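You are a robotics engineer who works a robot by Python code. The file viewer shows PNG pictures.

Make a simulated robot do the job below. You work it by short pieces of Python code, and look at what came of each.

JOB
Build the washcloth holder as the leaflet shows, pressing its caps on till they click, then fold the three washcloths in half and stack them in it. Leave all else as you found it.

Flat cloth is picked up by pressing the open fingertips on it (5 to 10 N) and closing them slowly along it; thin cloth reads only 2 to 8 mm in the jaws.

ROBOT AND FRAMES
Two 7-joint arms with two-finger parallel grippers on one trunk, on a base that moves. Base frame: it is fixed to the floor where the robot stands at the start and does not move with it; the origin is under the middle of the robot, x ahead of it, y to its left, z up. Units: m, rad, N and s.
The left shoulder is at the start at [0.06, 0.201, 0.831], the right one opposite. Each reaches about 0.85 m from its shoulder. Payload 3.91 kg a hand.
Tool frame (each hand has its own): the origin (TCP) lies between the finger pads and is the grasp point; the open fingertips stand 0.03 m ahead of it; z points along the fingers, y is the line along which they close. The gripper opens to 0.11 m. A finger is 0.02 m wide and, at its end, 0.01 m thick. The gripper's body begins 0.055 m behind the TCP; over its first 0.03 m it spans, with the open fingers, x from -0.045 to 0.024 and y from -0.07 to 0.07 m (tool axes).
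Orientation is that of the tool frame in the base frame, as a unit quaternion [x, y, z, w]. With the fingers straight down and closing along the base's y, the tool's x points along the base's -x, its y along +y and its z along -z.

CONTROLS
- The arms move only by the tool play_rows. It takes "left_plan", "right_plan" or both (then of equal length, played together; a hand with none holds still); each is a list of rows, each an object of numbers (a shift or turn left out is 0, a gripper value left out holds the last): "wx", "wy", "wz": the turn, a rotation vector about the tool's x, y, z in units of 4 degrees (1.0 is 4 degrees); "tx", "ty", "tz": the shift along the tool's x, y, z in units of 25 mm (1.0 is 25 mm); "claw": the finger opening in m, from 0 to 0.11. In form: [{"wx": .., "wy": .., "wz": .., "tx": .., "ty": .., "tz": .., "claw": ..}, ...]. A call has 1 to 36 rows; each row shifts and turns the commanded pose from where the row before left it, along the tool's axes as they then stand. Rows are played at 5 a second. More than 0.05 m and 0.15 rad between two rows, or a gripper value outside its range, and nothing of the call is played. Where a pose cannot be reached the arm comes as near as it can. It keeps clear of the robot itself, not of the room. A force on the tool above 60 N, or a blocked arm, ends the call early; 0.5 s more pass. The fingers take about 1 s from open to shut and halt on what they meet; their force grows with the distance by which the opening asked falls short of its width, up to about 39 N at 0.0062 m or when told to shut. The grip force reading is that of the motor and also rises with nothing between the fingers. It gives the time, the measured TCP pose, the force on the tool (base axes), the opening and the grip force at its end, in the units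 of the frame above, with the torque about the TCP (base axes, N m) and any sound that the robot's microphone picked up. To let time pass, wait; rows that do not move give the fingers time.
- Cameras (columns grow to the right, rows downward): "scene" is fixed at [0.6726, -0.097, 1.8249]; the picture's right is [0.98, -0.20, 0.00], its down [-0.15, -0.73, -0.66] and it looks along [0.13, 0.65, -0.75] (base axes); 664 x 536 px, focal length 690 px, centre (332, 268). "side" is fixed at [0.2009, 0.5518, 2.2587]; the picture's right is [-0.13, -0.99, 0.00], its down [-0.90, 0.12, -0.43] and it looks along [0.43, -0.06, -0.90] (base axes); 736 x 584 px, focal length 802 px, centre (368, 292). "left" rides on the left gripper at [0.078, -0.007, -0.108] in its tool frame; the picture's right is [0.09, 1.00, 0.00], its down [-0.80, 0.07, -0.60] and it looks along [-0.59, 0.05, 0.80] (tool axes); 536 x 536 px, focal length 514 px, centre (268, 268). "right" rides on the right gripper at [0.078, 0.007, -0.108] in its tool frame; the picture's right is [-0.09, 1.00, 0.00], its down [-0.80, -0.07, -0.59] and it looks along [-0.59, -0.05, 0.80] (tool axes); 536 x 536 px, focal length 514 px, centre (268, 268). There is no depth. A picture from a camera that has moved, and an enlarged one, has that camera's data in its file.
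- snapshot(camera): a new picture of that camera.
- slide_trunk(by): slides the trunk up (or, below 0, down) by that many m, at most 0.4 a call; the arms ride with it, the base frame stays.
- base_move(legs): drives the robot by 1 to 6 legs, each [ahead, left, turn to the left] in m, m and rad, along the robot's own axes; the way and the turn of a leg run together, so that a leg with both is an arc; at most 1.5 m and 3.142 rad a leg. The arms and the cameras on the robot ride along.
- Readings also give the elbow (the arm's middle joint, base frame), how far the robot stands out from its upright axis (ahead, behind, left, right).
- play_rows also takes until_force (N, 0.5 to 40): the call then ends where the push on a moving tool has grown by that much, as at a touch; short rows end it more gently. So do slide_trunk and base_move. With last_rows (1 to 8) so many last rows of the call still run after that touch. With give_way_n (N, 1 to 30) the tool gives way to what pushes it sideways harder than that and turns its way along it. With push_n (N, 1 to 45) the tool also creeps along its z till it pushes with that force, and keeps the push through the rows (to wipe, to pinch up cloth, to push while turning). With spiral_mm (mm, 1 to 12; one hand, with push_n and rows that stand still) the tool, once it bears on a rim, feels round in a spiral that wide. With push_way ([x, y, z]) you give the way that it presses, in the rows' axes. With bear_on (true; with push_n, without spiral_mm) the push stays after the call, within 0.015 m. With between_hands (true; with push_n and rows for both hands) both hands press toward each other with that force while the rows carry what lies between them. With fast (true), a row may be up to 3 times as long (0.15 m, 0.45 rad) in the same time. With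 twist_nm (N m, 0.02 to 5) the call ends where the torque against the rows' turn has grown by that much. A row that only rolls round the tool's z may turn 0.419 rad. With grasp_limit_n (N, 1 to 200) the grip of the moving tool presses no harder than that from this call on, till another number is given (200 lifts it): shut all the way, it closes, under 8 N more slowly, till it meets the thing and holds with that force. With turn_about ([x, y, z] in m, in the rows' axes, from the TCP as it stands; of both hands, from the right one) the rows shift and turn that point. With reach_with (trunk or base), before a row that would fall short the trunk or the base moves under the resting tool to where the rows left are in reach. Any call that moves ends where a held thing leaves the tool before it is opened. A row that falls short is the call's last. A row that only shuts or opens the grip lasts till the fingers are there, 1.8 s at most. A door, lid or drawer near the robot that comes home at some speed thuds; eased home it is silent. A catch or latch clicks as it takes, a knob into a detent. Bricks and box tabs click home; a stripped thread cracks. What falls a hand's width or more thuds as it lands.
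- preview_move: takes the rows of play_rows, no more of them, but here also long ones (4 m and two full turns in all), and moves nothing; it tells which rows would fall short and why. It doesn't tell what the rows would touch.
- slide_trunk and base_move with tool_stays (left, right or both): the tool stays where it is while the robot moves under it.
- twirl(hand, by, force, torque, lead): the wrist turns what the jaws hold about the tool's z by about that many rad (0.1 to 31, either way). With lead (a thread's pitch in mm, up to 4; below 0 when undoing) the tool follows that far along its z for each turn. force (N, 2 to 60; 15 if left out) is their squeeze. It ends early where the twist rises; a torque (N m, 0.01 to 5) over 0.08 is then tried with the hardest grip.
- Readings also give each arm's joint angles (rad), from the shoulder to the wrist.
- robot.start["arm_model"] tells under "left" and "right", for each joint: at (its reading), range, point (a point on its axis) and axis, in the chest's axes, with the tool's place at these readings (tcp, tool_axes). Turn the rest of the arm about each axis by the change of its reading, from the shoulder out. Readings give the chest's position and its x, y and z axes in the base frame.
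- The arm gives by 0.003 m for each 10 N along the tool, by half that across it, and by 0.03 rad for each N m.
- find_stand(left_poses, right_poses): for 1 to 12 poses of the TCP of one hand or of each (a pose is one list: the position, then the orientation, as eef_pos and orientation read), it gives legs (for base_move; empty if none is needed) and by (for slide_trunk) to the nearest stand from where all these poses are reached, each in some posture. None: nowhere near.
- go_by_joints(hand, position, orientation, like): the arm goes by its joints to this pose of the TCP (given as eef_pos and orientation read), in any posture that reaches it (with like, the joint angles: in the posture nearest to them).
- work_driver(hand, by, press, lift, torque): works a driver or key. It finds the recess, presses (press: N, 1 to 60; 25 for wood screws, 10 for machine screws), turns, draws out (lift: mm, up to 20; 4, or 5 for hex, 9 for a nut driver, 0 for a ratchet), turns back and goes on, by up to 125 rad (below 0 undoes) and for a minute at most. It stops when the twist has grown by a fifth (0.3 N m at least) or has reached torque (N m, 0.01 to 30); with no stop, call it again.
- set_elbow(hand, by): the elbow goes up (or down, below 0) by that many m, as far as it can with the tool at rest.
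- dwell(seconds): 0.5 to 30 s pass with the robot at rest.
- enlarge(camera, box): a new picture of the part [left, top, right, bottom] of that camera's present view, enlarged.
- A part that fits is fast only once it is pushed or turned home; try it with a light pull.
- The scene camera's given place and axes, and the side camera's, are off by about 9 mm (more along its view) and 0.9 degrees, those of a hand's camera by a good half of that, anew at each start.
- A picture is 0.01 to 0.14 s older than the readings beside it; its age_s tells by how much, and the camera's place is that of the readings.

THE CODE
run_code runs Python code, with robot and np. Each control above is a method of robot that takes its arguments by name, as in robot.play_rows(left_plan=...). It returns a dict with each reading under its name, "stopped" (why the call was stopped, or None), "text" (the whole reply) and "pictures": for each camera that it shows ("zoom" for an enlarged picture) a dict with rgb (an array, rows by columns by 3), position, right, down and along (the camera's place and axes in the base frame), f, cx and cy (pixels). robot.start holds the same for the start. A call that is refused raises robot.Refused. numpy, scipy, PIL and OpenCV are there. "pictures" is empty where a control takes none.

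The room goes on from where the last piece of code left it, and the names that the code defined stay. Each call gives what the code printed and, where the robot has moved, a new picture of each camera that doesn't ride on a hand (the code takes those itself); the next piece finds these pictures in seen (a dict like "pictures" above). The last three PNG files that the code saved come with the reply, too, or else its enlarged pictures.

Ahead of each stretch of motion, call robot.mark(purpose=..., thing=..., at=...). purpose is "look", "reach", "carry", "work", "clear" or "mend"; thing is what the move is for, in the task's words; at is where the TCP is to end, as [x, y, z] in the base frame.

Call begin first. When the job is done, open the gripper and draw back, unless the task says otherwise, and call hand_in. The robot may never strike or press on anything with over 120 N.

Request:
begin()

```text
The code runs in /workdir/runs/start0.
t: 0.0
left_eef_pos: [0.3735, 0.4979, 1.0332]
left_orientation: [0.0, 1.0, -0.001, -0.001]
left_force: [-0.8, 0.4, 0.0]
left_wrist_torque: [0.0, -0.01, -0.02]
left_opening: 0.11
left_grasp_force: 0.1
left_joint angles: [0.344, 0.208, -0.108, 0.841, -0.311, 1.92, -0.579]
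left_elbow: [0.1243, 0.3375, 1.1355]
right_eef_pos: [0.4461, 0.0184, 1.0517]
right_orientation: [0.0, 1.0, -0.001, -0.001]
right_force: [0.8, -0.8, 0.5]
right_wrist_torque: [0.01, -0.03, -0.03]
right_opening: 0.1098
right_grasp_force: 0.0
right_joint angles: [-0.812, 0.691, -0.19, 0.679, -0.171, 1.991, 0.599]
right_elbow: [0.2068, -0.143, 1.1301]
trunk travel left (down, up): [-0.275, 0.315]
robot x, y, heading: [-0.0024, -0.0026, -0.002]
stands out: [0.498, 0.287, 0.569, 0.298]
chest position: [0.0006, 0.0015, 0.8315]
chest axes: [[1.0, 0.0, -0.0016], [0.0, 1.0, -0.0012], [0.0016, 0.0012, 1.0]]
at 0 s; pictures: scene, side
```

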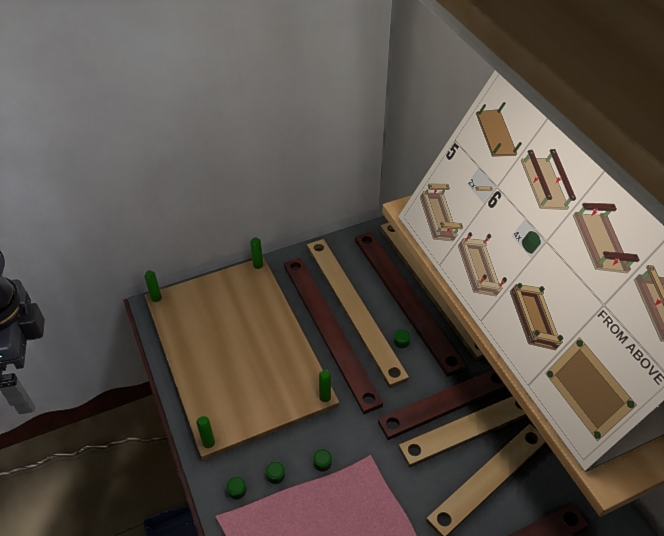

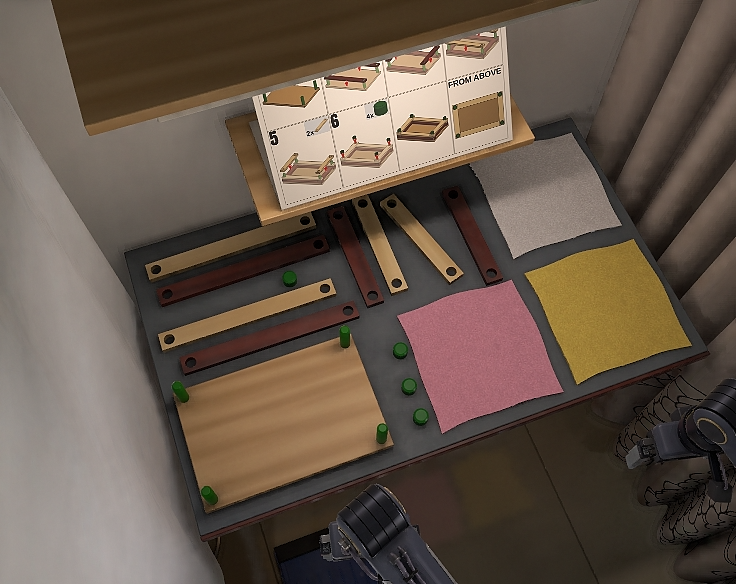

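```python
from PIL import Image
print(robot.start.keys())
for k,v in robot.start['pictures'].items():
    print(k,{a:b for a,b in v.items() if a!='rgb'})
print(robot.start['arm_model'])
r=robot.enlarge(camera='scene',box=[400,60,664,324])
Image.fromarray(r['pictures']['zoom']['rgb']).save('a.png')
r=robot.enlarge(camera='scene',box=[440,240,664,480])
Image.fromarray(r['pictures']['zoom']['rgb']).save('b.png')
r=robot.enlarge(camera='side',box=[240,10,530,220])
Image.fromarray(r['pictures']['zoom']['rgb']).save('c.png')
print(r['text'])
```

```text
dict_keys(['stopped', 'text', 't', 'left_eef_pos', 'left_orientation', 'left_force', 'left_wrist_torque', 'left_opening', 'left_grasp_force', 'left_joint angles', 'left_elbow', 'right_eef_pos', 'right_orientation', 'right_force', 'right_wrist_torque', 'right_opening', 'right_grasp_force', 'right_joint angles', 'right_elbow', 'trunk travel left (down, up)', 'robot x, y, heading', 'stands out', 'chest position', 'chest axes', 'pictures', 'arm_model'])
scene {'position': array([ 0.6726, -0.097 ,  1.8249]), 'right': array([ 0.9803, -0.1974,  0.    ]), 'down': array([-0.1479, -0.7345, -0.6623]), 'along': array([ 0.1307,  0.6492, -0.7493]), 'f': 690.2, 'cx': 332.0, 'cy': 268.0, 'age_s': 0.103}
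right {'position': array([0.368 , 0.0256, 1.1596]), 'right': array([ 0.0875,  0.9961, -0.0015]), 'down': array([ 0.8024, -0.0695,  0.5927]), 'along': array([ 0.5903, -0.0531, -0.8055]), 'f': 514.2, 'cx': 268.0, 'cy': 268.0, 'age_s': 0.082}
left {'position': array([0.296 , 0.4921, 1.1426]), 'right': array([-0.0884,  0.9961,  0.001 ]), 'down': array([0.8023, 0.0706, 0.5927]), 'along': array([ 0.5904,  0.0532, -0.8054]), 'f': 514.2, 'cx': 268.0, 'cy': 268.0, 'age_s': 0.08}
side {'position': array([0.2009, 0.5518, 2.2587]), 'right': array([-0.1293, -0.9916,  0.    ]), 'down': array([-0.8951,  0.1167, -0.4303]), 'along': array([ 0.4267, -0.0556, -0.9027]), 'f': 802.3, 'cx': 368.0, 'cy': 292.0, 'age_s': 0.104}
{'left': {'at': [0.34296, 0.20857, -0.10804, 0.84195, -0.31137, 1.91951, -0.57962], 'range': [[-2.25147, 2.25147], [-1.46608, 2.05949], [-2.56563, 2.56563], [0.03491, 2.6529], [-2.86234, 2.86234], [-2.00713, 2.00713], [-3.00197, 3.00197]], 'point': [[0.0589, 0.1454, -0.1507], [0.0587, 0.2004, 0.0006], [0.0783, 0.2409, 0.0914], [0.1241, 0.3355, 0.3034], [0.2025, 0.3869, 0.3378], [0.3692, 0.496, 0.4108], [0.3693, 0.4961, 0.3408]], 'axis': [[-0.0015, 0.3418, 0.9398], [-0.3358, 0.885, -0.3224], [-0.1935, -0.3998, -0.896], [-0.4333, 0.8542, -0.2876], [-0.7855, -0.5143, -0.3441], [-0.5478, 0.8366, 0.0001], [-0.0022, -0.0015, 1.0]], 'slides': [False, False, False, False, False, False, False], 'tcp': [0.3696, 0.4963, 0.2058], 'tool_axes': [[-1.0, 0.0, -0.0022], [0.0, 1.0, 0.0015], [0.0022, 0.0015, -1.0]]}, 'right': {'at': [-0.81228, 0.69132, -0.18954, 0.67823, -0.17052, 1.9909, 0.59917], 'range': [[-2.25147, 2.25147], [-1.46608, 2.05949], [-2.56563, 2.56563], [0.03491, 2.6529], [-2.86234, 2.86234], [-2.00713, 2.00713], [-3.00197, 3.00197]], 'point': [[0.0589, -0.147, -0.151], [0.0587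, -0.2024, 0.0001], [0.103, -0.1852, 0.0896], [0.2064, -0.1451, 0.2986], [0.2816, -0.0938, 0.3396], [0.4414, 0.0153, 0.4266], [0.4415, 0.0154, 0.3566]], 'axis': [[0.0015, 0.344, -0.939], [-0.7263, 0.6458, 0.2355], [0.4371, 0.1695, 0.8833], [-0.6133, 0.7746, 0.1549], [0.7532, 0.5143, 0.4102], [-0.564, 0.8258, 0.0001], [0.002, 0.0015, -1.0]], 'slides': [False, False, False, False, False, False, False], 'tcp': [0.4418, 0.0156, 0.2216], 'tool_axes': [[-1.0, 0.0001, -0.002], [0.0001, 1.0, 0.0015], [0.002, 0.0015, -1.0]]}}
2.54 times; it has an f, cx and cy of its own
at 0 s; pictures: a.png, b.png, c.png
```

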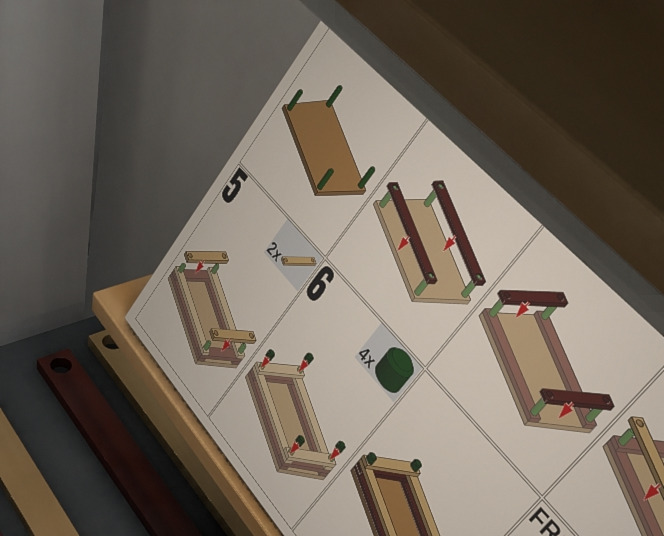

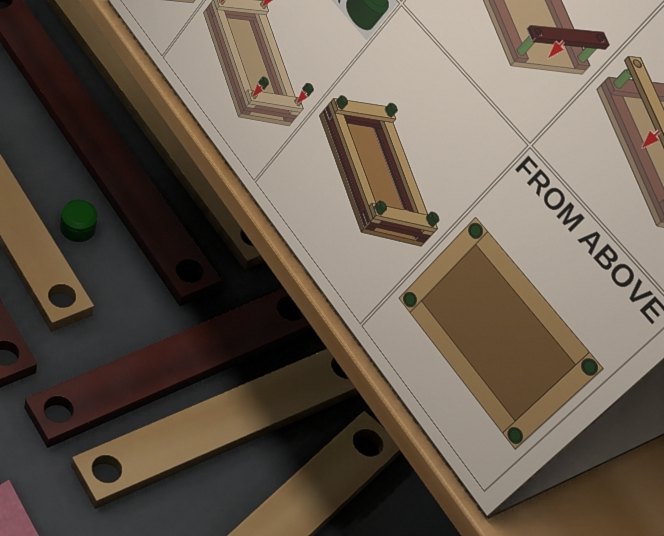

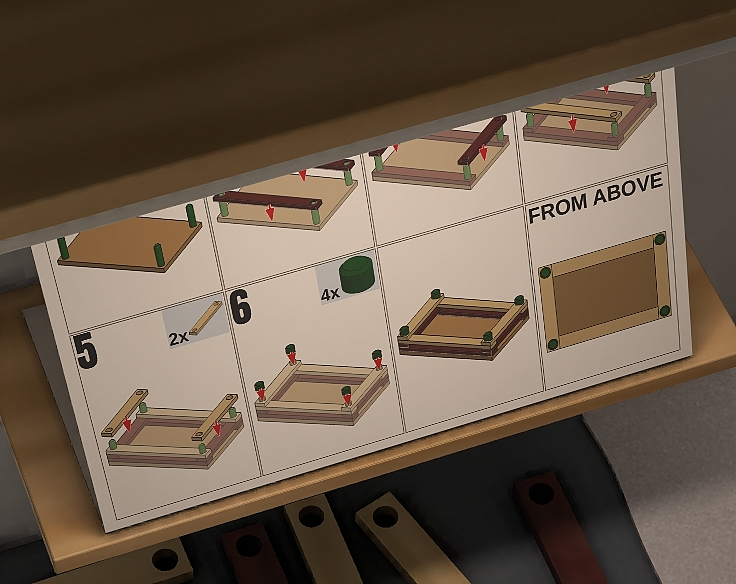

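```python
P0=robot.start['pictures']
Image.fromarray(np.hstack([P0['left']['rgb'],P0['right']['rgb']])).save('a.png')
r=robot.enlarge(camera='side',box=[120,190,420,540]); 
Image.fromarray(r['pictures']['zoom']['rgb']).save('b.png')
print({a:b for a,b in r['pictures']['zoom'].items() if a!='rgb'})
r=robot.enlarge(camera='side',box=[380,110,730,450]); 
Image.fromarray(r['pictures']['zoom']['rgb']).save('c.png')
print({a:b for a,b in r['pictures']['zoom'].items() if a!='rgb'})
```

```text
{'position': array([0.2009, 0.5518, 2.2587]), 'right': array([-0.1293, -0.9916,  0.    ]), 'down': array([-0.8951,  0.1167, -0.4303]), 'along': array([ 0.4267, -0.0556, -0.9027]), 'f': 1338.6, 'cx': 531.5, 'cy': 170.2, 'age_s': 0.104}
{'position': array([0.2009, 0.5518, 2.2587]), 'right': array([-0.1293, -0.9916,  0.    ]), 'down': array([-0.8951,  0.1167, -0.4303]), 'along': array([ 0.4267, -0.0556, -0.9027]), 'f': 1378.0, 'cx': 103.9, 'cy': 312.6, 'age_s': 0.104}
at 0 s; pictures: a.png, b.png, c.png
```

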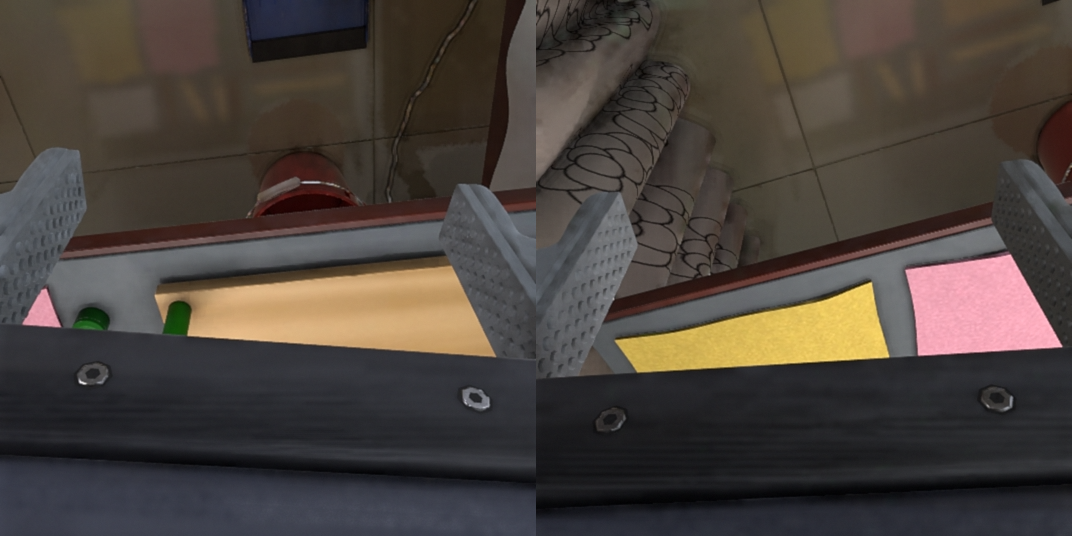

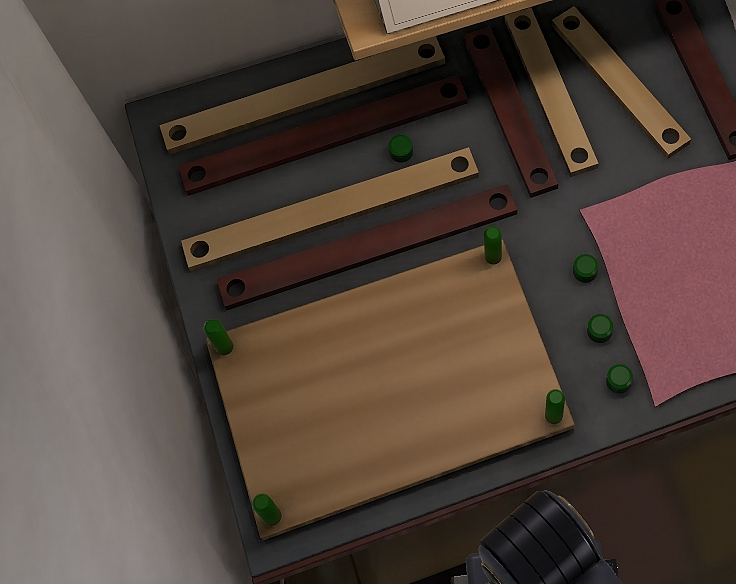

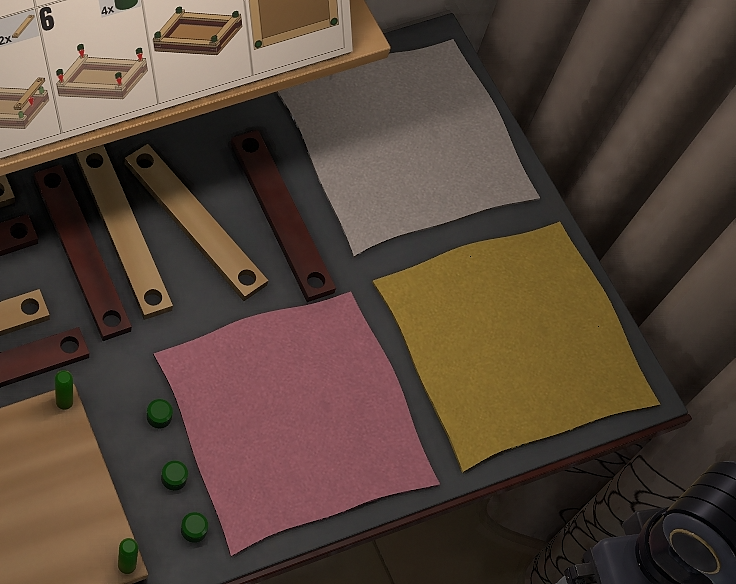

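```python
import cv2
from scipy.spatial.transform import Rotation as Rot
def zoom(cam,box):
    return robot.enlarge(camera=cam,box=box)['pictures']['zoom']
def ray(c,u,v):
    d=c['along']+c['right']*(u-c['cx'])/c['f']+c['down']*(v-c['cy'])/c['f']
    return np.array(c['position']),d/np.linalg.norm(d)
def onz(c,u,v,z):
    p,d=ray(c,u,v); return p+d*(z-p[2])/d[2]
def proj(c,P):
    q=np.array(P)-c['position']; z=q@c['along']
    return np.array([c['cx']+c['f']*(q@c['right'])/z,c['cy']+c['f']*(q@c['down'])/z])
def tri(obs):
    A=np.zeros((3,3));b=np.zeros(3)
    for c,u,v in obs:
        p,d=ray(c,u,v);M=np.eye(3)-np.outer(d,d);A+=M;b+=M@p
    X=np.linalg.solve(A,b)
    res=[np.linalg.norm(np.cross(X-ray(c,u,v)[0],ray(c,u,v)[1])) for c,u,v in obs]
    return X,res
def save(im,n): Image.fromarray(np.ascontiguousarray(im)).save(n)
def bright(im,g=0.6): return (255*(im/255.)**g).astype(np.uint8)
Z1=zoom('scene',[130,220,350,398]); Z2=zoom('scene',[180,350,400,528]); Z3=zoom('scene',[270,215,490,393])
save(bright(Z1['rgb']),'a.png');save(bright(Z2['rgb']),'b.png');save(bright(Z3['rgb']),'c.png')
for z in (Z1,Z2,Z3): print(z['f'],z['cx'],z['cy'],z['rgb'].shape)
```

```text
2078.4 609.0 144.5 (536, 664, 3)
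2078.4 458.5 -246.9 (536, 664, 3)
2078.4 187.5 159.6 (536, 664, 3)
at 0 s; pictures: a.png, b.png, c.png
```

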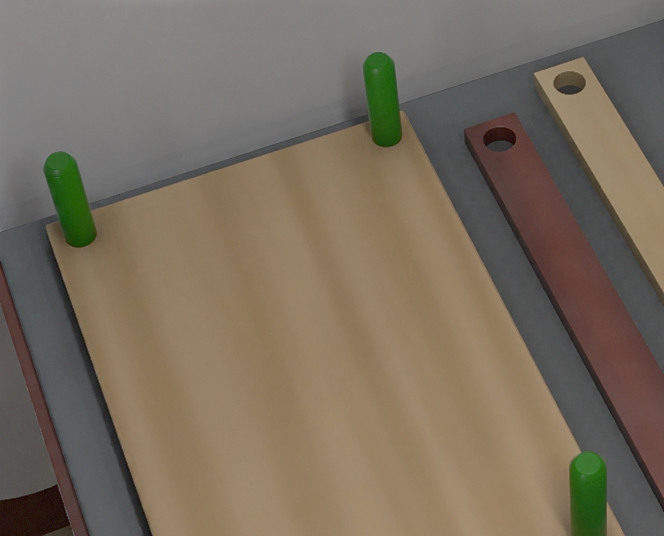

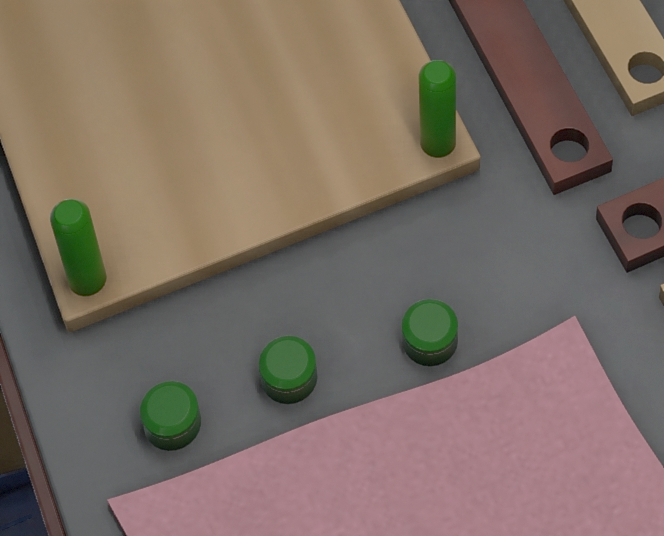

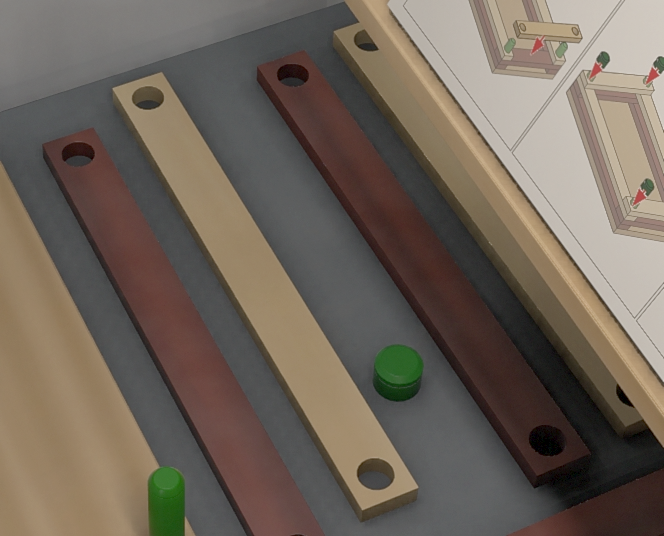

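```python
S1=zoom('side',[140,330,324,520]); S2=zoom('side',[290,290,474,450]); S3=zoom('side',[130,190,360,372])
save(bright(S1['rgb']),'a.png');save(bright(S2['rgb']),'b.png');save(bright(S3['rgb']),'c.png')
for z in (S1,S2,S3): print(z['f'],z['cx'],z['cy'],z['rgb'].shape)
```

```text
2465.9 786.0 -116.8 (584, 736, 3)
2928.3 316.9 7.3 (584, 736, 3)
2567.2 761.6 327.2 (584, 736, 3)
at 0 s; pictures: a.png, b.png, c.png
```

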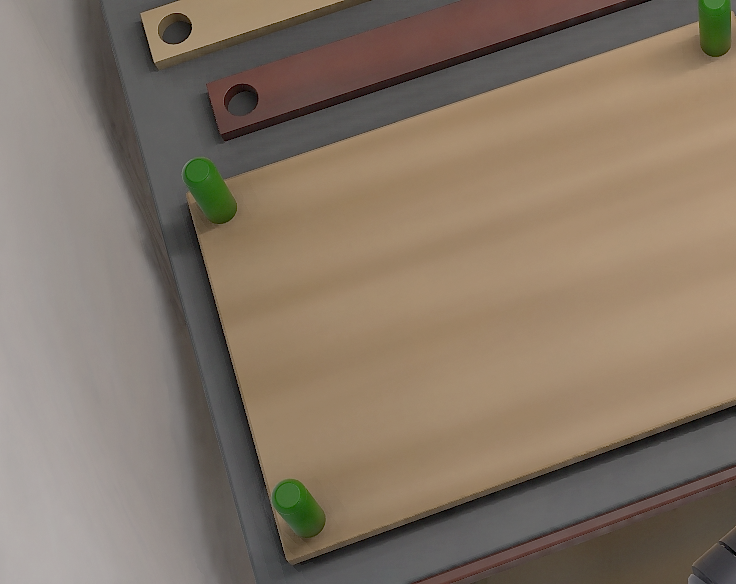

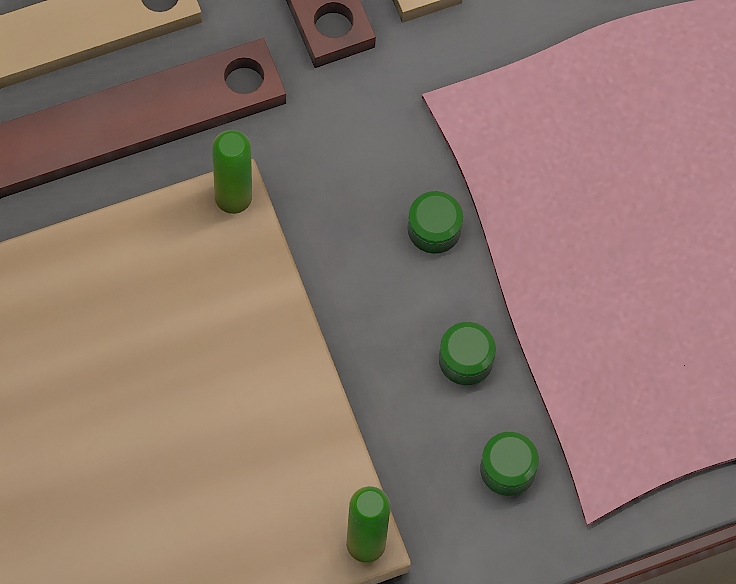

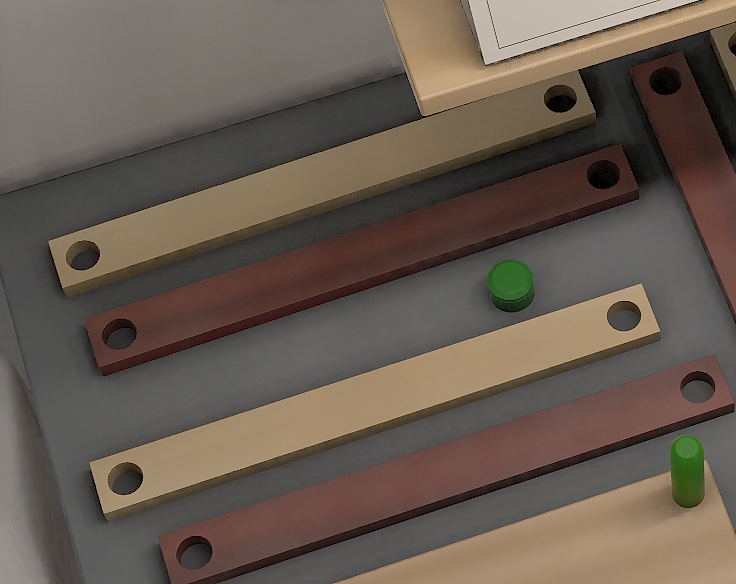

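```python
F={
'postFL':[(Z1,378.5,59),(S1,198,170)],
'postNL':[(Z1,60,159),(S1,288.5,493)],
'postFR':[(Z2,437,70),(S2,232,144)],
'postNR':[(Z2,69.5,210.5),(S2,370,502.5)],
'cap1':[(Z2,430,321),(S2,436,213)],
'cap2':[(Z2,287.5,358),(S2,468,346)],
'cap3':[(Z2,169.5,404),(S2,510,457)],
'cap4':[(Z3,398.5,364),(S3,511,278)],
'DL1_L':[(Z3,78,153.5),(S3,194,552)],
'DL1_R':[(Z2,569,144),(S2,244.5,75.5)],
'LL1_L':[(Z3,147.5,97.5),(S3,125,479)],
'LL1_R':[(Z3,375,473.5),(S3,624,316)],
'DL2_L':[(Z3,292.5,74.5),(S3,119,333.5)],
'DL2_R':[(Z3,547,440),(S3,603.5,174.5)],
'LL2_L':[(Z3,369,40),(S3,82.5,255)],
'DS1_N':[(Z2,642,220),(S2,333.5,19.5)],
'pinkFL':[(Z2,576,317),(S2,422.5,95)],
'pinkNL':[(Z2,108,499),(S2,588,523)],
'baseNR':[(Z2,70,322),(S2,409,563)],
'baseFR':[(Z2,479,157),(S2,254,158)],
'baseNL':[(Z1,47,225),(S1,289,560)],
}
for k,o in F.items():
    X,res=tri(o); print(k,X.round(4),np.round(res,4))
```

```text
postFL [0.7128 0.8337 0.8693] [0.0035 0.0035]
postNL [0.5138 0.7871 0.8718] [0.0057 0.0057]
postFR [0.7871 0.518  0.8586] [0.0035 0.0035]
postNR [0.5861 0.4716 0.8615] [0.0065 0.0065]
cap1 [0.763  0.411  0.7836] [0.005 0.005]
cap2 [0.6852 0.4049 0.7852] [0.0058 0.0058]
cap3 [0.6217 0.3919 0.786 ] [0.0066 0.0066]
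cap4 [0.9501 0.6151 0.7857] [0.0024 0.0024]
DL1_L [0.7858 0.8217 0.7902] [0.0036 0.0036]
DL1_R [0.8612 0.5046 0.778 ] [0.0032 0.0032]
LL1_L [0.8401 0.8626 0.79  ] [0.0029 0.0029]
LL1_R [0.9175 0.5461 0.7779] [0.0025 0.0025]
DL2_L [0.9418 0.8647 0.7888] [0.002 0.002]
DL2_R [1.0243 0.549  0.7761] [0.0012 0.0012]
LL2_L [1.0019 0.8871 0.788 ] [0.0015 0.0015]
DS1_N [0.8908 0.451  0.774 ] [0.0031 0.0031]
pinkFL [0.8429 0.4068 0.7627] [0.0038 0.0038]
pinkNL [0.5852 0.355  0.7706] [0.0076 0.0076]
baseNR [0.5741 0.4513 0.7812] [0.007 0.007]
baseFR [0.809  0.5049 0.7817] [0.0042 0.0042]
baseNL [0.4918 0.801  0.7975] [0.0062 0.0062]
at 0 s; pictures: none, as the robot has not moved
```

```python
Z4=zoom('scene',[370,350,600,536]); S4=zoom('side',[310,170,520,335]); 
save(bright(Z4['rgb']),'a.png');save(bright(S4['rgb']),'b.png')
SS=robot.snapshot(camera='side')['pictures']['side']; SC=robot.snapshot(camera='scene')['pictures']['scene']
save(bright(cv2.resize(SS['rgb'],None,fx=1.5,fy=1.5,interpolation=cv2.INTER_CUBIC),0.5),'c.png')
```

```text
at 0 s; pictures: a.png, b.png, c.png
```

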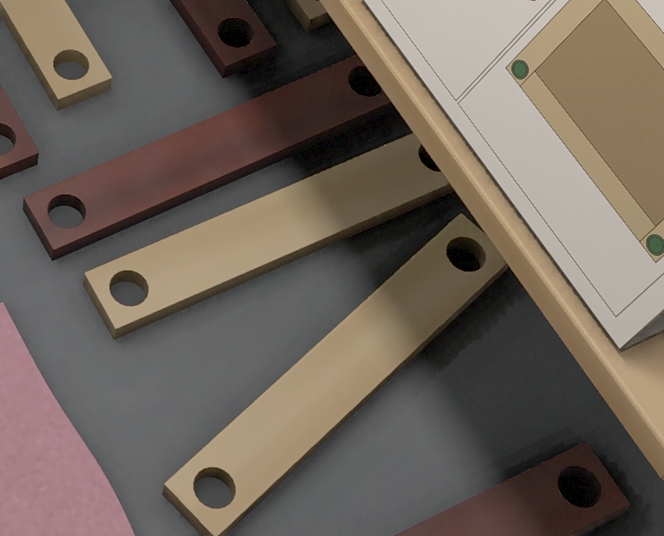

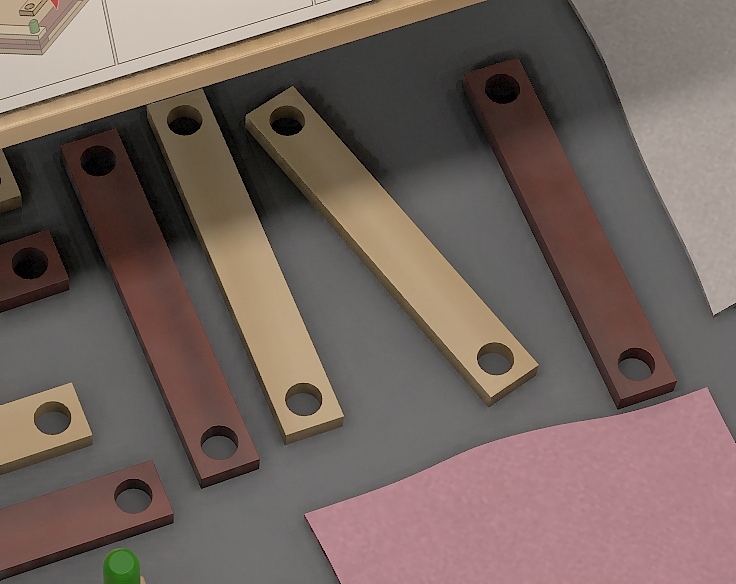

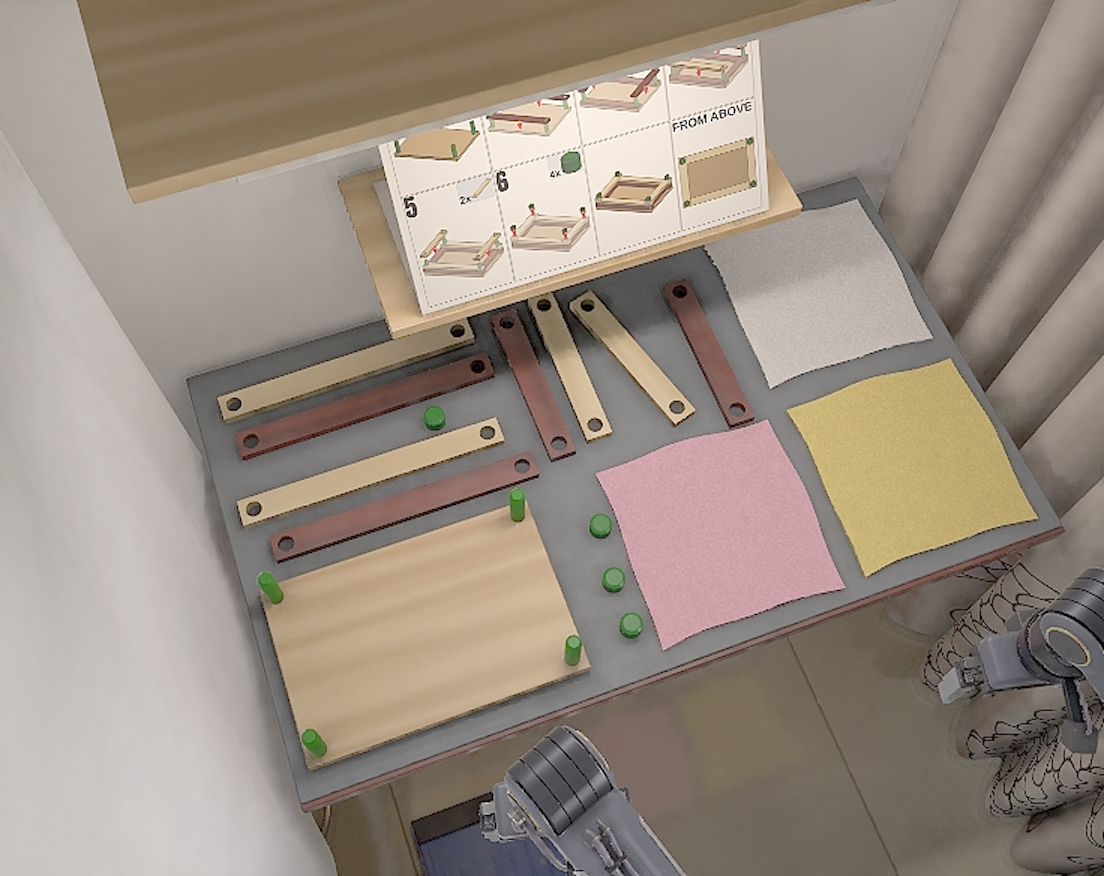

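```python
save(bright(cv2.resize(SC['rgb'],None,fx=1.5,fy=1.5,interpolation=cv2.INTER_CUBIC),0.5),'a.png')
L0=robot.snapshot(camera='left')['pictures']['left']; R0=robot.snapshot(camera='right')['pictures']['right']
save(bright(cv2.resize(L0['rgb'],None,fx=2,fy=2,interpolation=cv2.INTER_CUBIC),0.6),'b.png')
save(bright(cv2.resize(R0['rgb'],None,fx=2,fy=2,interpolation=cv2.INTER_CUBIC),0.6),'c.png')
```

```text
at 0 s; pictures: a.png, b.png, c.png
```

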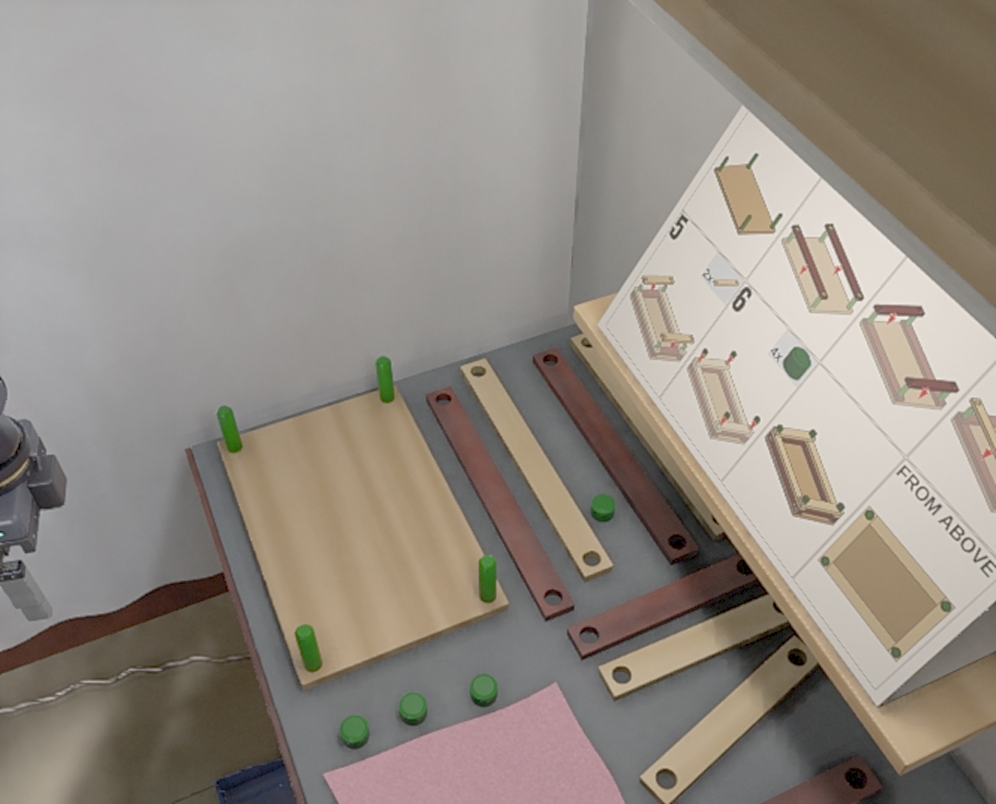

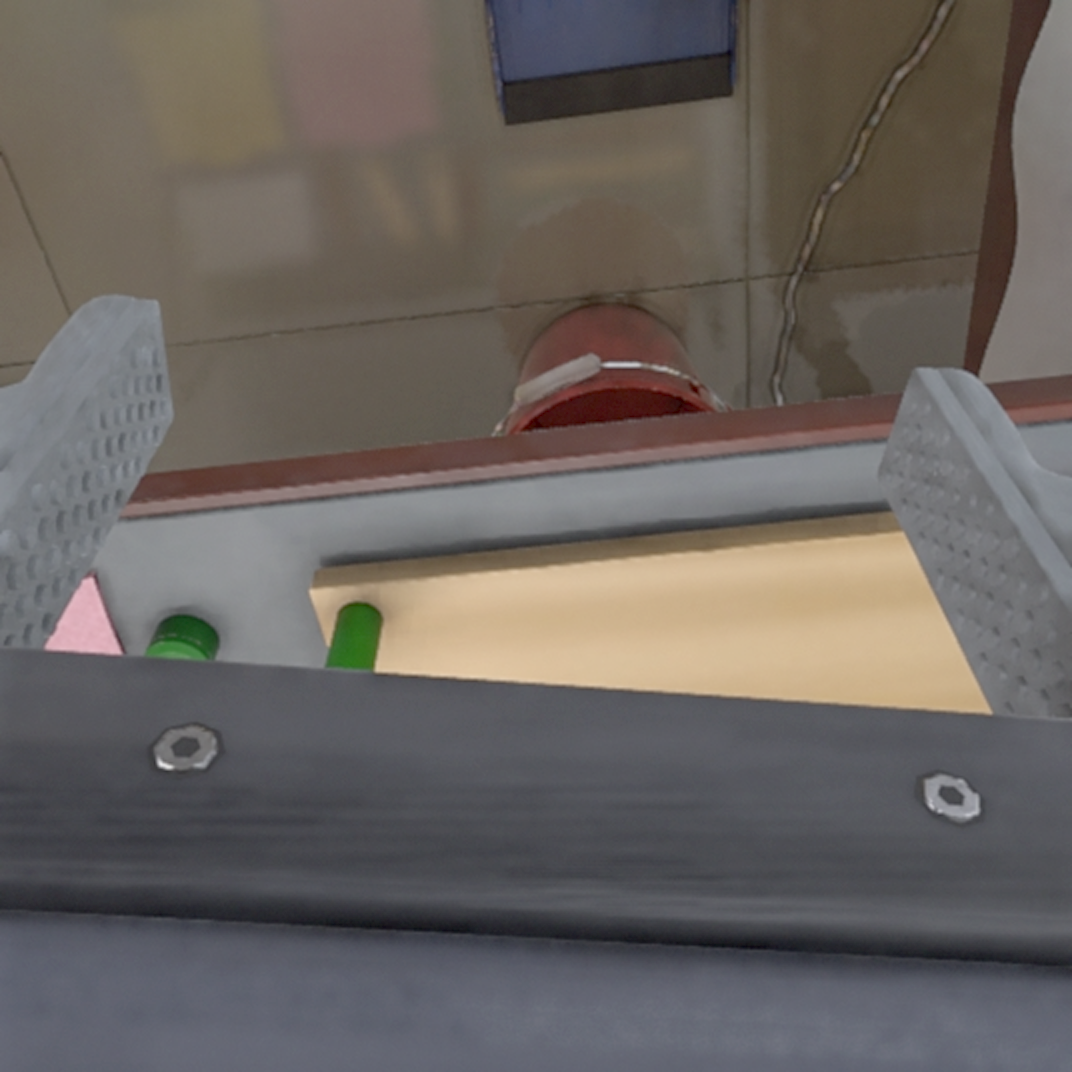

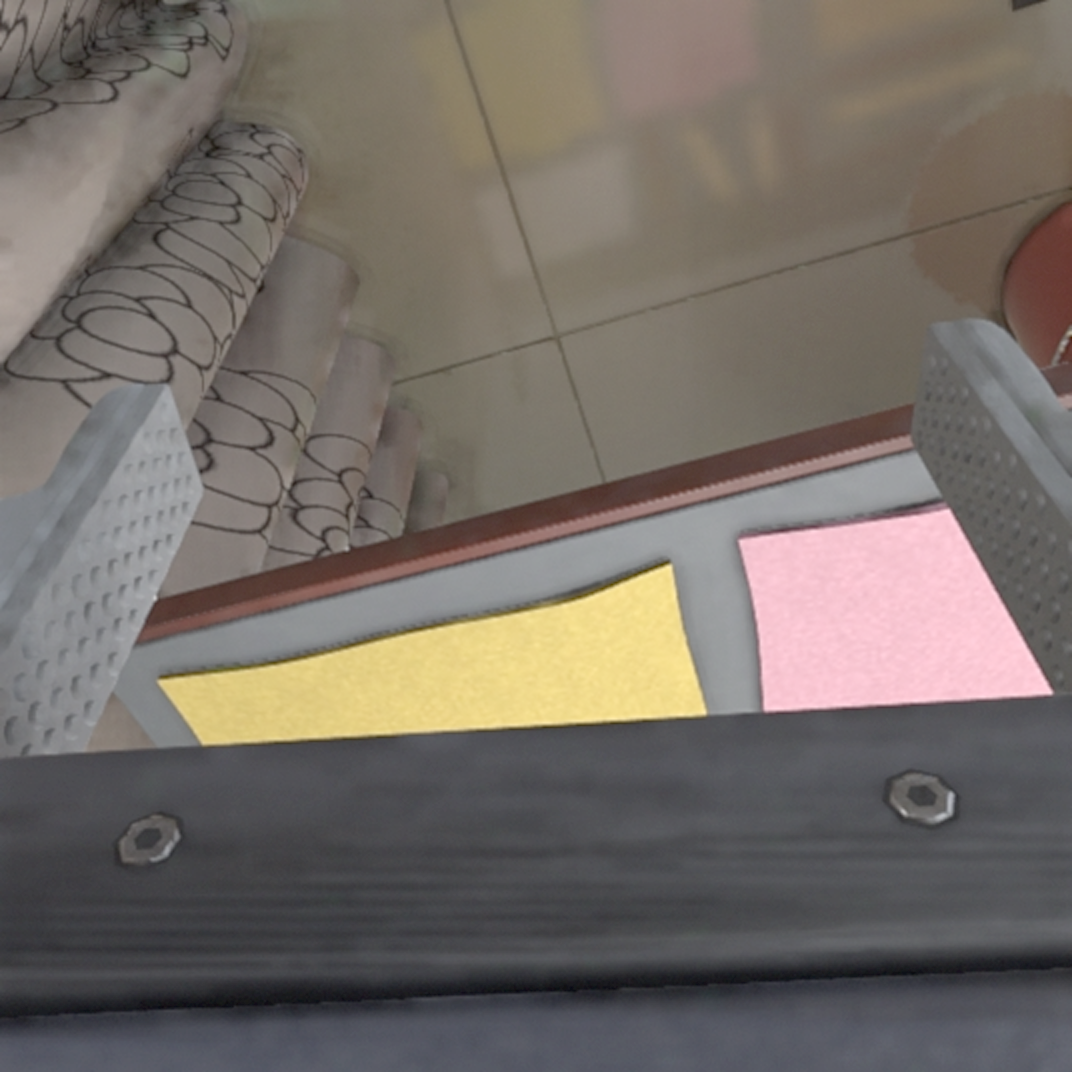

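```python
from scipy.optimize import least_squares
for c in (Z1,Z2,Z3,Z4,SC): c['name']='scene'
for c in (S1,S2,S3,S4,SS): c['name']='side'
L0['name']='left';R0['name']='right'
CORR={k:np.zeros(6) for k in ('scene','side','left','right')}
def corr(c,C=None):
    C=CORR if C is None else C
    p=C[c['name']]
    M=np.array([c['right'],c['down'],c['along']]).T
    U,_,Vt=np.linalg.svd(M); M=U@Vt
    M2=M@Rot.from_rotvec(p[:3]).as_matrix()
    d=dict(c); d['position']=np.array(c['position'])+M@p[3:]; d['right'],d['down'],d['along']=M2.T
    return d
F.update({
'DS1_F':[(Z4,367,80),(S4,98,160.5)],
'LS1_N':[(Z4,128.5,287.5),(S4,303.5,398.5)],
'LS1_F':[(S4,184.5,120)],
'LS2_N':[(Z4,213.5,487.5),(S4,495.5,358)],
'LS2_F':[(Z4,466,254),(S4,287.5,120.5)],
'DS2_F':[(Z4,579.5,486.5),(S4,502.5,88.5)],
'DS2_N':[(S4,636.5,364)],
'LL2_R':[(S3,560.5,98.5)],
'pinkFR':[(S4,708,388)],
'pinkNR':[(SS,845/1.5,588/1.5),(R0,738/2,539/2)],
'yelNL':[(SS,866/1.5,575/1.5),(R0,670/2,563/2)],
'yelNR':[(SS,1037/1.5,518/1.5),(R0,159/2,679/2)],
'shelfL':[(SS,391/1.5,331/1.5),(SC,575/1.5,306/1.5)],
'shelfR':[(SS,801/1.5,205/1.5),(SC,903/1.5,765/1.5)],
'leafL':[(SS,423/1.5,314/1.5),(SC,598/1.5,324/1.5)],
'leafR':[(SS,767/1.5,211/1.5),(SC,879/1.5,704/1.5)],
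})
F['DS1_N']+= [(Z4,66.5,210.5),(S4,219,442.5)]
F['pinkNL']+=[(L0,93/2,574/2)]
F['baseNR']+=[(L0,310/2,589/2)]
F['postNRb']=[(L0,359/2,617/2),(Z2,87,279),(S2,366,543)]
F['postFRb']=[(Z2,438,142),(S2,234,196)]
F['postFLb']=[(Z1,386,135),(S1,221.5,208)]
F['postNLb']=[(Z1,80,235),(S1,309,521.5)]
def zclass(k):
    if k.startswith('post') and k.endswith('b'): return 'base'
    if k.startswith('post'): return 'post'
    if k.startswith('cap'): return 'cap'
    if k[:2] in('DL','LL','DS','LS'): return 'slat'
    if k[:4]=='pink' or k[:3] in('yel','gre'): return 'cloth'
    if k.startswith('base'): return 'base'
    if k.startswith('shelf'): return 'shelf'
    if k.startswith('leaf'): return 'leaf'
def BA(F,zfix={},verbose=True,extra=None):
    cams=list(CORR); 
    xyk=lambda k: k[:-1] if (k.startswith('post') and k.endswith('b')) else k
    names=sorted({xyk(k) for k in F}); zc=sorted({zclass(k) for k in F})
    z0=dict(base=.785,post=.865,cap=.785,slat=.78,cloth=.77,shelf=1.0,leaf=1.0)
    x0=[np.concatenate([CORR[c] for c in cams])]
    for n in names:
        c,u,v=F[n][0][:3]; x0.append(onz(corr(c),u,v,z0[zclass(n)])[:2])
    x0.append([z0[z] for z in zc]); x0=np.concatenate(x0)
    def unpack(x):
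        C={c:x[6*i:6*i+6] for i,c in enumerate(cams)}
        o=6*len(cams); XY={n:x[o+2*i:o+2*i+2] for i,n in enumerate(names)}
        o+=2*len(names); Z={z:x[o+i] for i,z in enumerate(zc)}
        return C,{k:np.r_[XY[xyk(k)],Z[zclass(k)]] for k in F},Z
    def res(x,det=False):
        C,X,Z=unpack(x); r=[];cache={};D=[]
        for k,o in F.items():
            for ob in o:
                c,u,v=ob[:3]
                if id(c) not in cache: cache[id(c)]=corr(c,C)
                cc=cache[id(c)]
                e=(proj(cc,X[k])-[u,v])/cc['f']*((X[k]-cc['position'])@cc['along'])
                s=ob[3] if len(ob)>3 else (0.0015 if zclass(k) in('shelf','leaf','cloth') else 0.0006)
                r+=list(e/s); D.append((k,c['name'],(e*1000).round(1)))
        for c in cams:
            k=1 if c in('scene','side') else .55
            r+=list(C[c][:3]/(k*np.radians(.6)))+list(C[c][3:]/(k*np.array([.005,.005,.008])))
        for z,(val,s) in zfix.items(): r.append((Z[z]-val)/s)
        if extra: r+=list(extra(C,X,Z))
        return D if det else np.array(r)
    s=least_squares(res,x0,x_scale=0.01)
    C,X,Z=unpack(s.x)
    cov=np.linalg.inv(s.jac.T@s.jac); sd=unpack(np.sqrt(np.diag(cov)))
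    if verbose:
        print('cost',s.cost,{k:round(v,4) for k,v in Z.items()})
        for c in cams: print(c,np.degrees(C[c][:3]).round(2),(C[c][3:]*1000).round(1))
        print([d for d in res(s.x,True) if np.abs(d[2]).max()>1.0])
    return C,X,Z,sd
C,X,Zs,sd=BA(F)
CORR.update(C)
for k in X: print(k,X[k].round(4),(sd[1][k]*1000).round(1))
for s in ('DL1','DL2','LL1','LL2'):
    d=X[s+'_L']-X[s+'_R'];print(s,np.linalg.norm(d).round(4),np.degrees(np.arctan2(d[1],d[0])).round(2)-90)
for s in ('DS1','DS2','LS1','LS2'):
    d=X[s+'_F']-X[s+'_N'];print(s,np.linalg.norm(d).round(4),np.degrees(np.arctan2(d[1],d[0])).round(2))
for a,b in (('FL','FR'),('NL','NR'),('FL','NL'),('FR','NR')):
    d=X['post'+a]-X['post'+b];print(a,b,np.linalg.norm(d).round(4),np.degrees(np.arctan2(d[1],d[0])).round(2))
```

```text
cost 24.357831691184455 {'base': np.float64(0.8157), 'cap': np.float64(0.8196), 'cloth': np.float64(0.8034), 'leaf': np.float64(1.1246), 'post': np.float64(0.8875), 'shelf': np.float64(1.1191), 'slat': np.float64(0.813)}
scene [-0.16  0.26  0.17] [-1.   3.1  8.6]
side [ 0.34  0.93 -0.12] [ 4.4  1.  -5.3]
left [-0.17  0.18 -0.17] [ 1.7  1.7 -0.2]
right [ 0.02 -0.07 -0.01] [-0.6 -0.2  0.1]
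[('baseNR', 'scene', array([-1. , -1.3])), ('shelfR', 'side', array([0.3, 1.9])), ('shelfR', 'scene', array([ 1.6, -0.8])), ('leafR', 'side', array([ 0.4, -1.9])), ('leafR', 'scene', array([-1.6,  0.2]))]
postFL [0.7135 0.8033 0.8875] [5.2 3.8 4.5]
postNL [0.5179 0.7599 0.8875] [4.5 3.6 4.5]
postFR [0.7831 0.4906 0.8875] [4.4 2.9 4.5]
postNR [0.5875 0.4472 0.8875] [3.7 2.5 4.5]
cap1 [0.7582 0.3856 0.8196] [4.1 2.7 4.8]
cap2 [0.6831 0.3804 0.8196] [3.9 2.6 4.8]
cap3 [0.6215 0.3683 0.8196] [3.7 2.5 4.8]
cap4 [0.9405 0.5831 0.8196] [5.4 3.5 4.8]
DL1_L [0.7844 0.7891 0.813 ] [5.4 3.9 4.8]
DL1_R [0.8539 0.476  0.813 ] [4.7 3.1 4.8]
LL1_L [0.8374 0.8286 0.813 ] [5.7 4.1 4.8]
LL1_R [0.9085 0.516  0.813 ] [5.  3.3 4.8]
DL2_L [0.9362 0.8297 0.813 ] [6.1 4.3 4.8]
DL2_R [1.0112 0.5178 0.813 ] [5.5 3.6 4.8]
LL2_L [0.9946 0.8509 0.813 ] [6.4 4.6 4.8]
DS1_N [0.8811 0.4232 0.813 ] [4.7 3.  4.8]
pinkFL [0.8345 0.3803 0.8034] [4.5 3.1 4.7]
pinkNL [0.5858 0.3328 0.8034] [3.6 2.7 4.7]
baseNR [0.5752 0.4263 0.8157] [3.6 2.5 4.8]
baseFR [0.8035 0.4769 0.8157] [4.5 2.9 4.8]
baseNL [0.4972 0.7724 0.8157] [4.6 3.7 4.8]
DS1_F [1.0765 0.4699 0.813 ] [5.7 3.7 4.8]
LS1_N [0.9024 0.3712 0.813 ] [4.7 3.1 4.8]
LS1_F [1.098  0.4145 0.813 ] [5.8 3.8 4.8]
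LS2_N [0.9141 0.2564 0.813 ] [4.6 3.1 4.8]
LS2_F [1.0901 0.3527 0.813 ] [5.6 3.7 4.8]
DS2_F [1.0963 0.2191 0.813 ] [5.5 3.8 4.8]
DS2_N [0.9002 0.1757 0.813 ] [4.5 3.2 4.8]
LL2_R [1.0713 0.5395 0.813 ] [5.9 3.8 4.8]
pinkFR [0.8841 0.1349 0.8034] [4.6 3.4 4.7]
pinkNR [0.6367 0.0877 0.8034] [3.6 2.8 4.7]
yelNL [0.649  0.0577 0.8034] [3.6 2.8 4.7]
yelNR [ 0.6976 -0.1864  0.8034] [4.1 3.9 4.7]
shelfL [0.8961 0.6139 1.1191] [5.  3.6 4.1]
shelfR [1.0043 0.1264 1.1191] [4.8 3.6 4.1]
leafL [0.9096 0.5779 1.1246] [5.  3.6 4.1]
leafR [1.0015 0.1685 1.1246] [4.8 3.6 4.1]
postNRb [0.5875 0.4472 0.8157] [3.7 2.5 4.8]
postFRb [0.7831 0.4906 0.8157] [4.4 2.9 4.8]
postFLb [0.7135 0.8033 0.8157] [5.2 3.8 4.8]
postNLb [0.5179 0.7599 0.8157] [4.5 3.6 4.8]
DL1 0.3207 12.519999999999996
DL2 0.3207 13.519999999999996
LL1 0.3206 12.810000000000002
LL2 0.3207 13.840000000000003
DS1 0.2009 13.44
DS2 0.2008 12.49
LS1 0.2004 12.48
LS2 0.2006 28.66
FL FR 0.3204 102.56
NL NR 0.3204 102.54
FL NL 0.2003 12.52
FR NR 0.2003 12.52
at 0 s; pictures: none, as the robot has not moved
```

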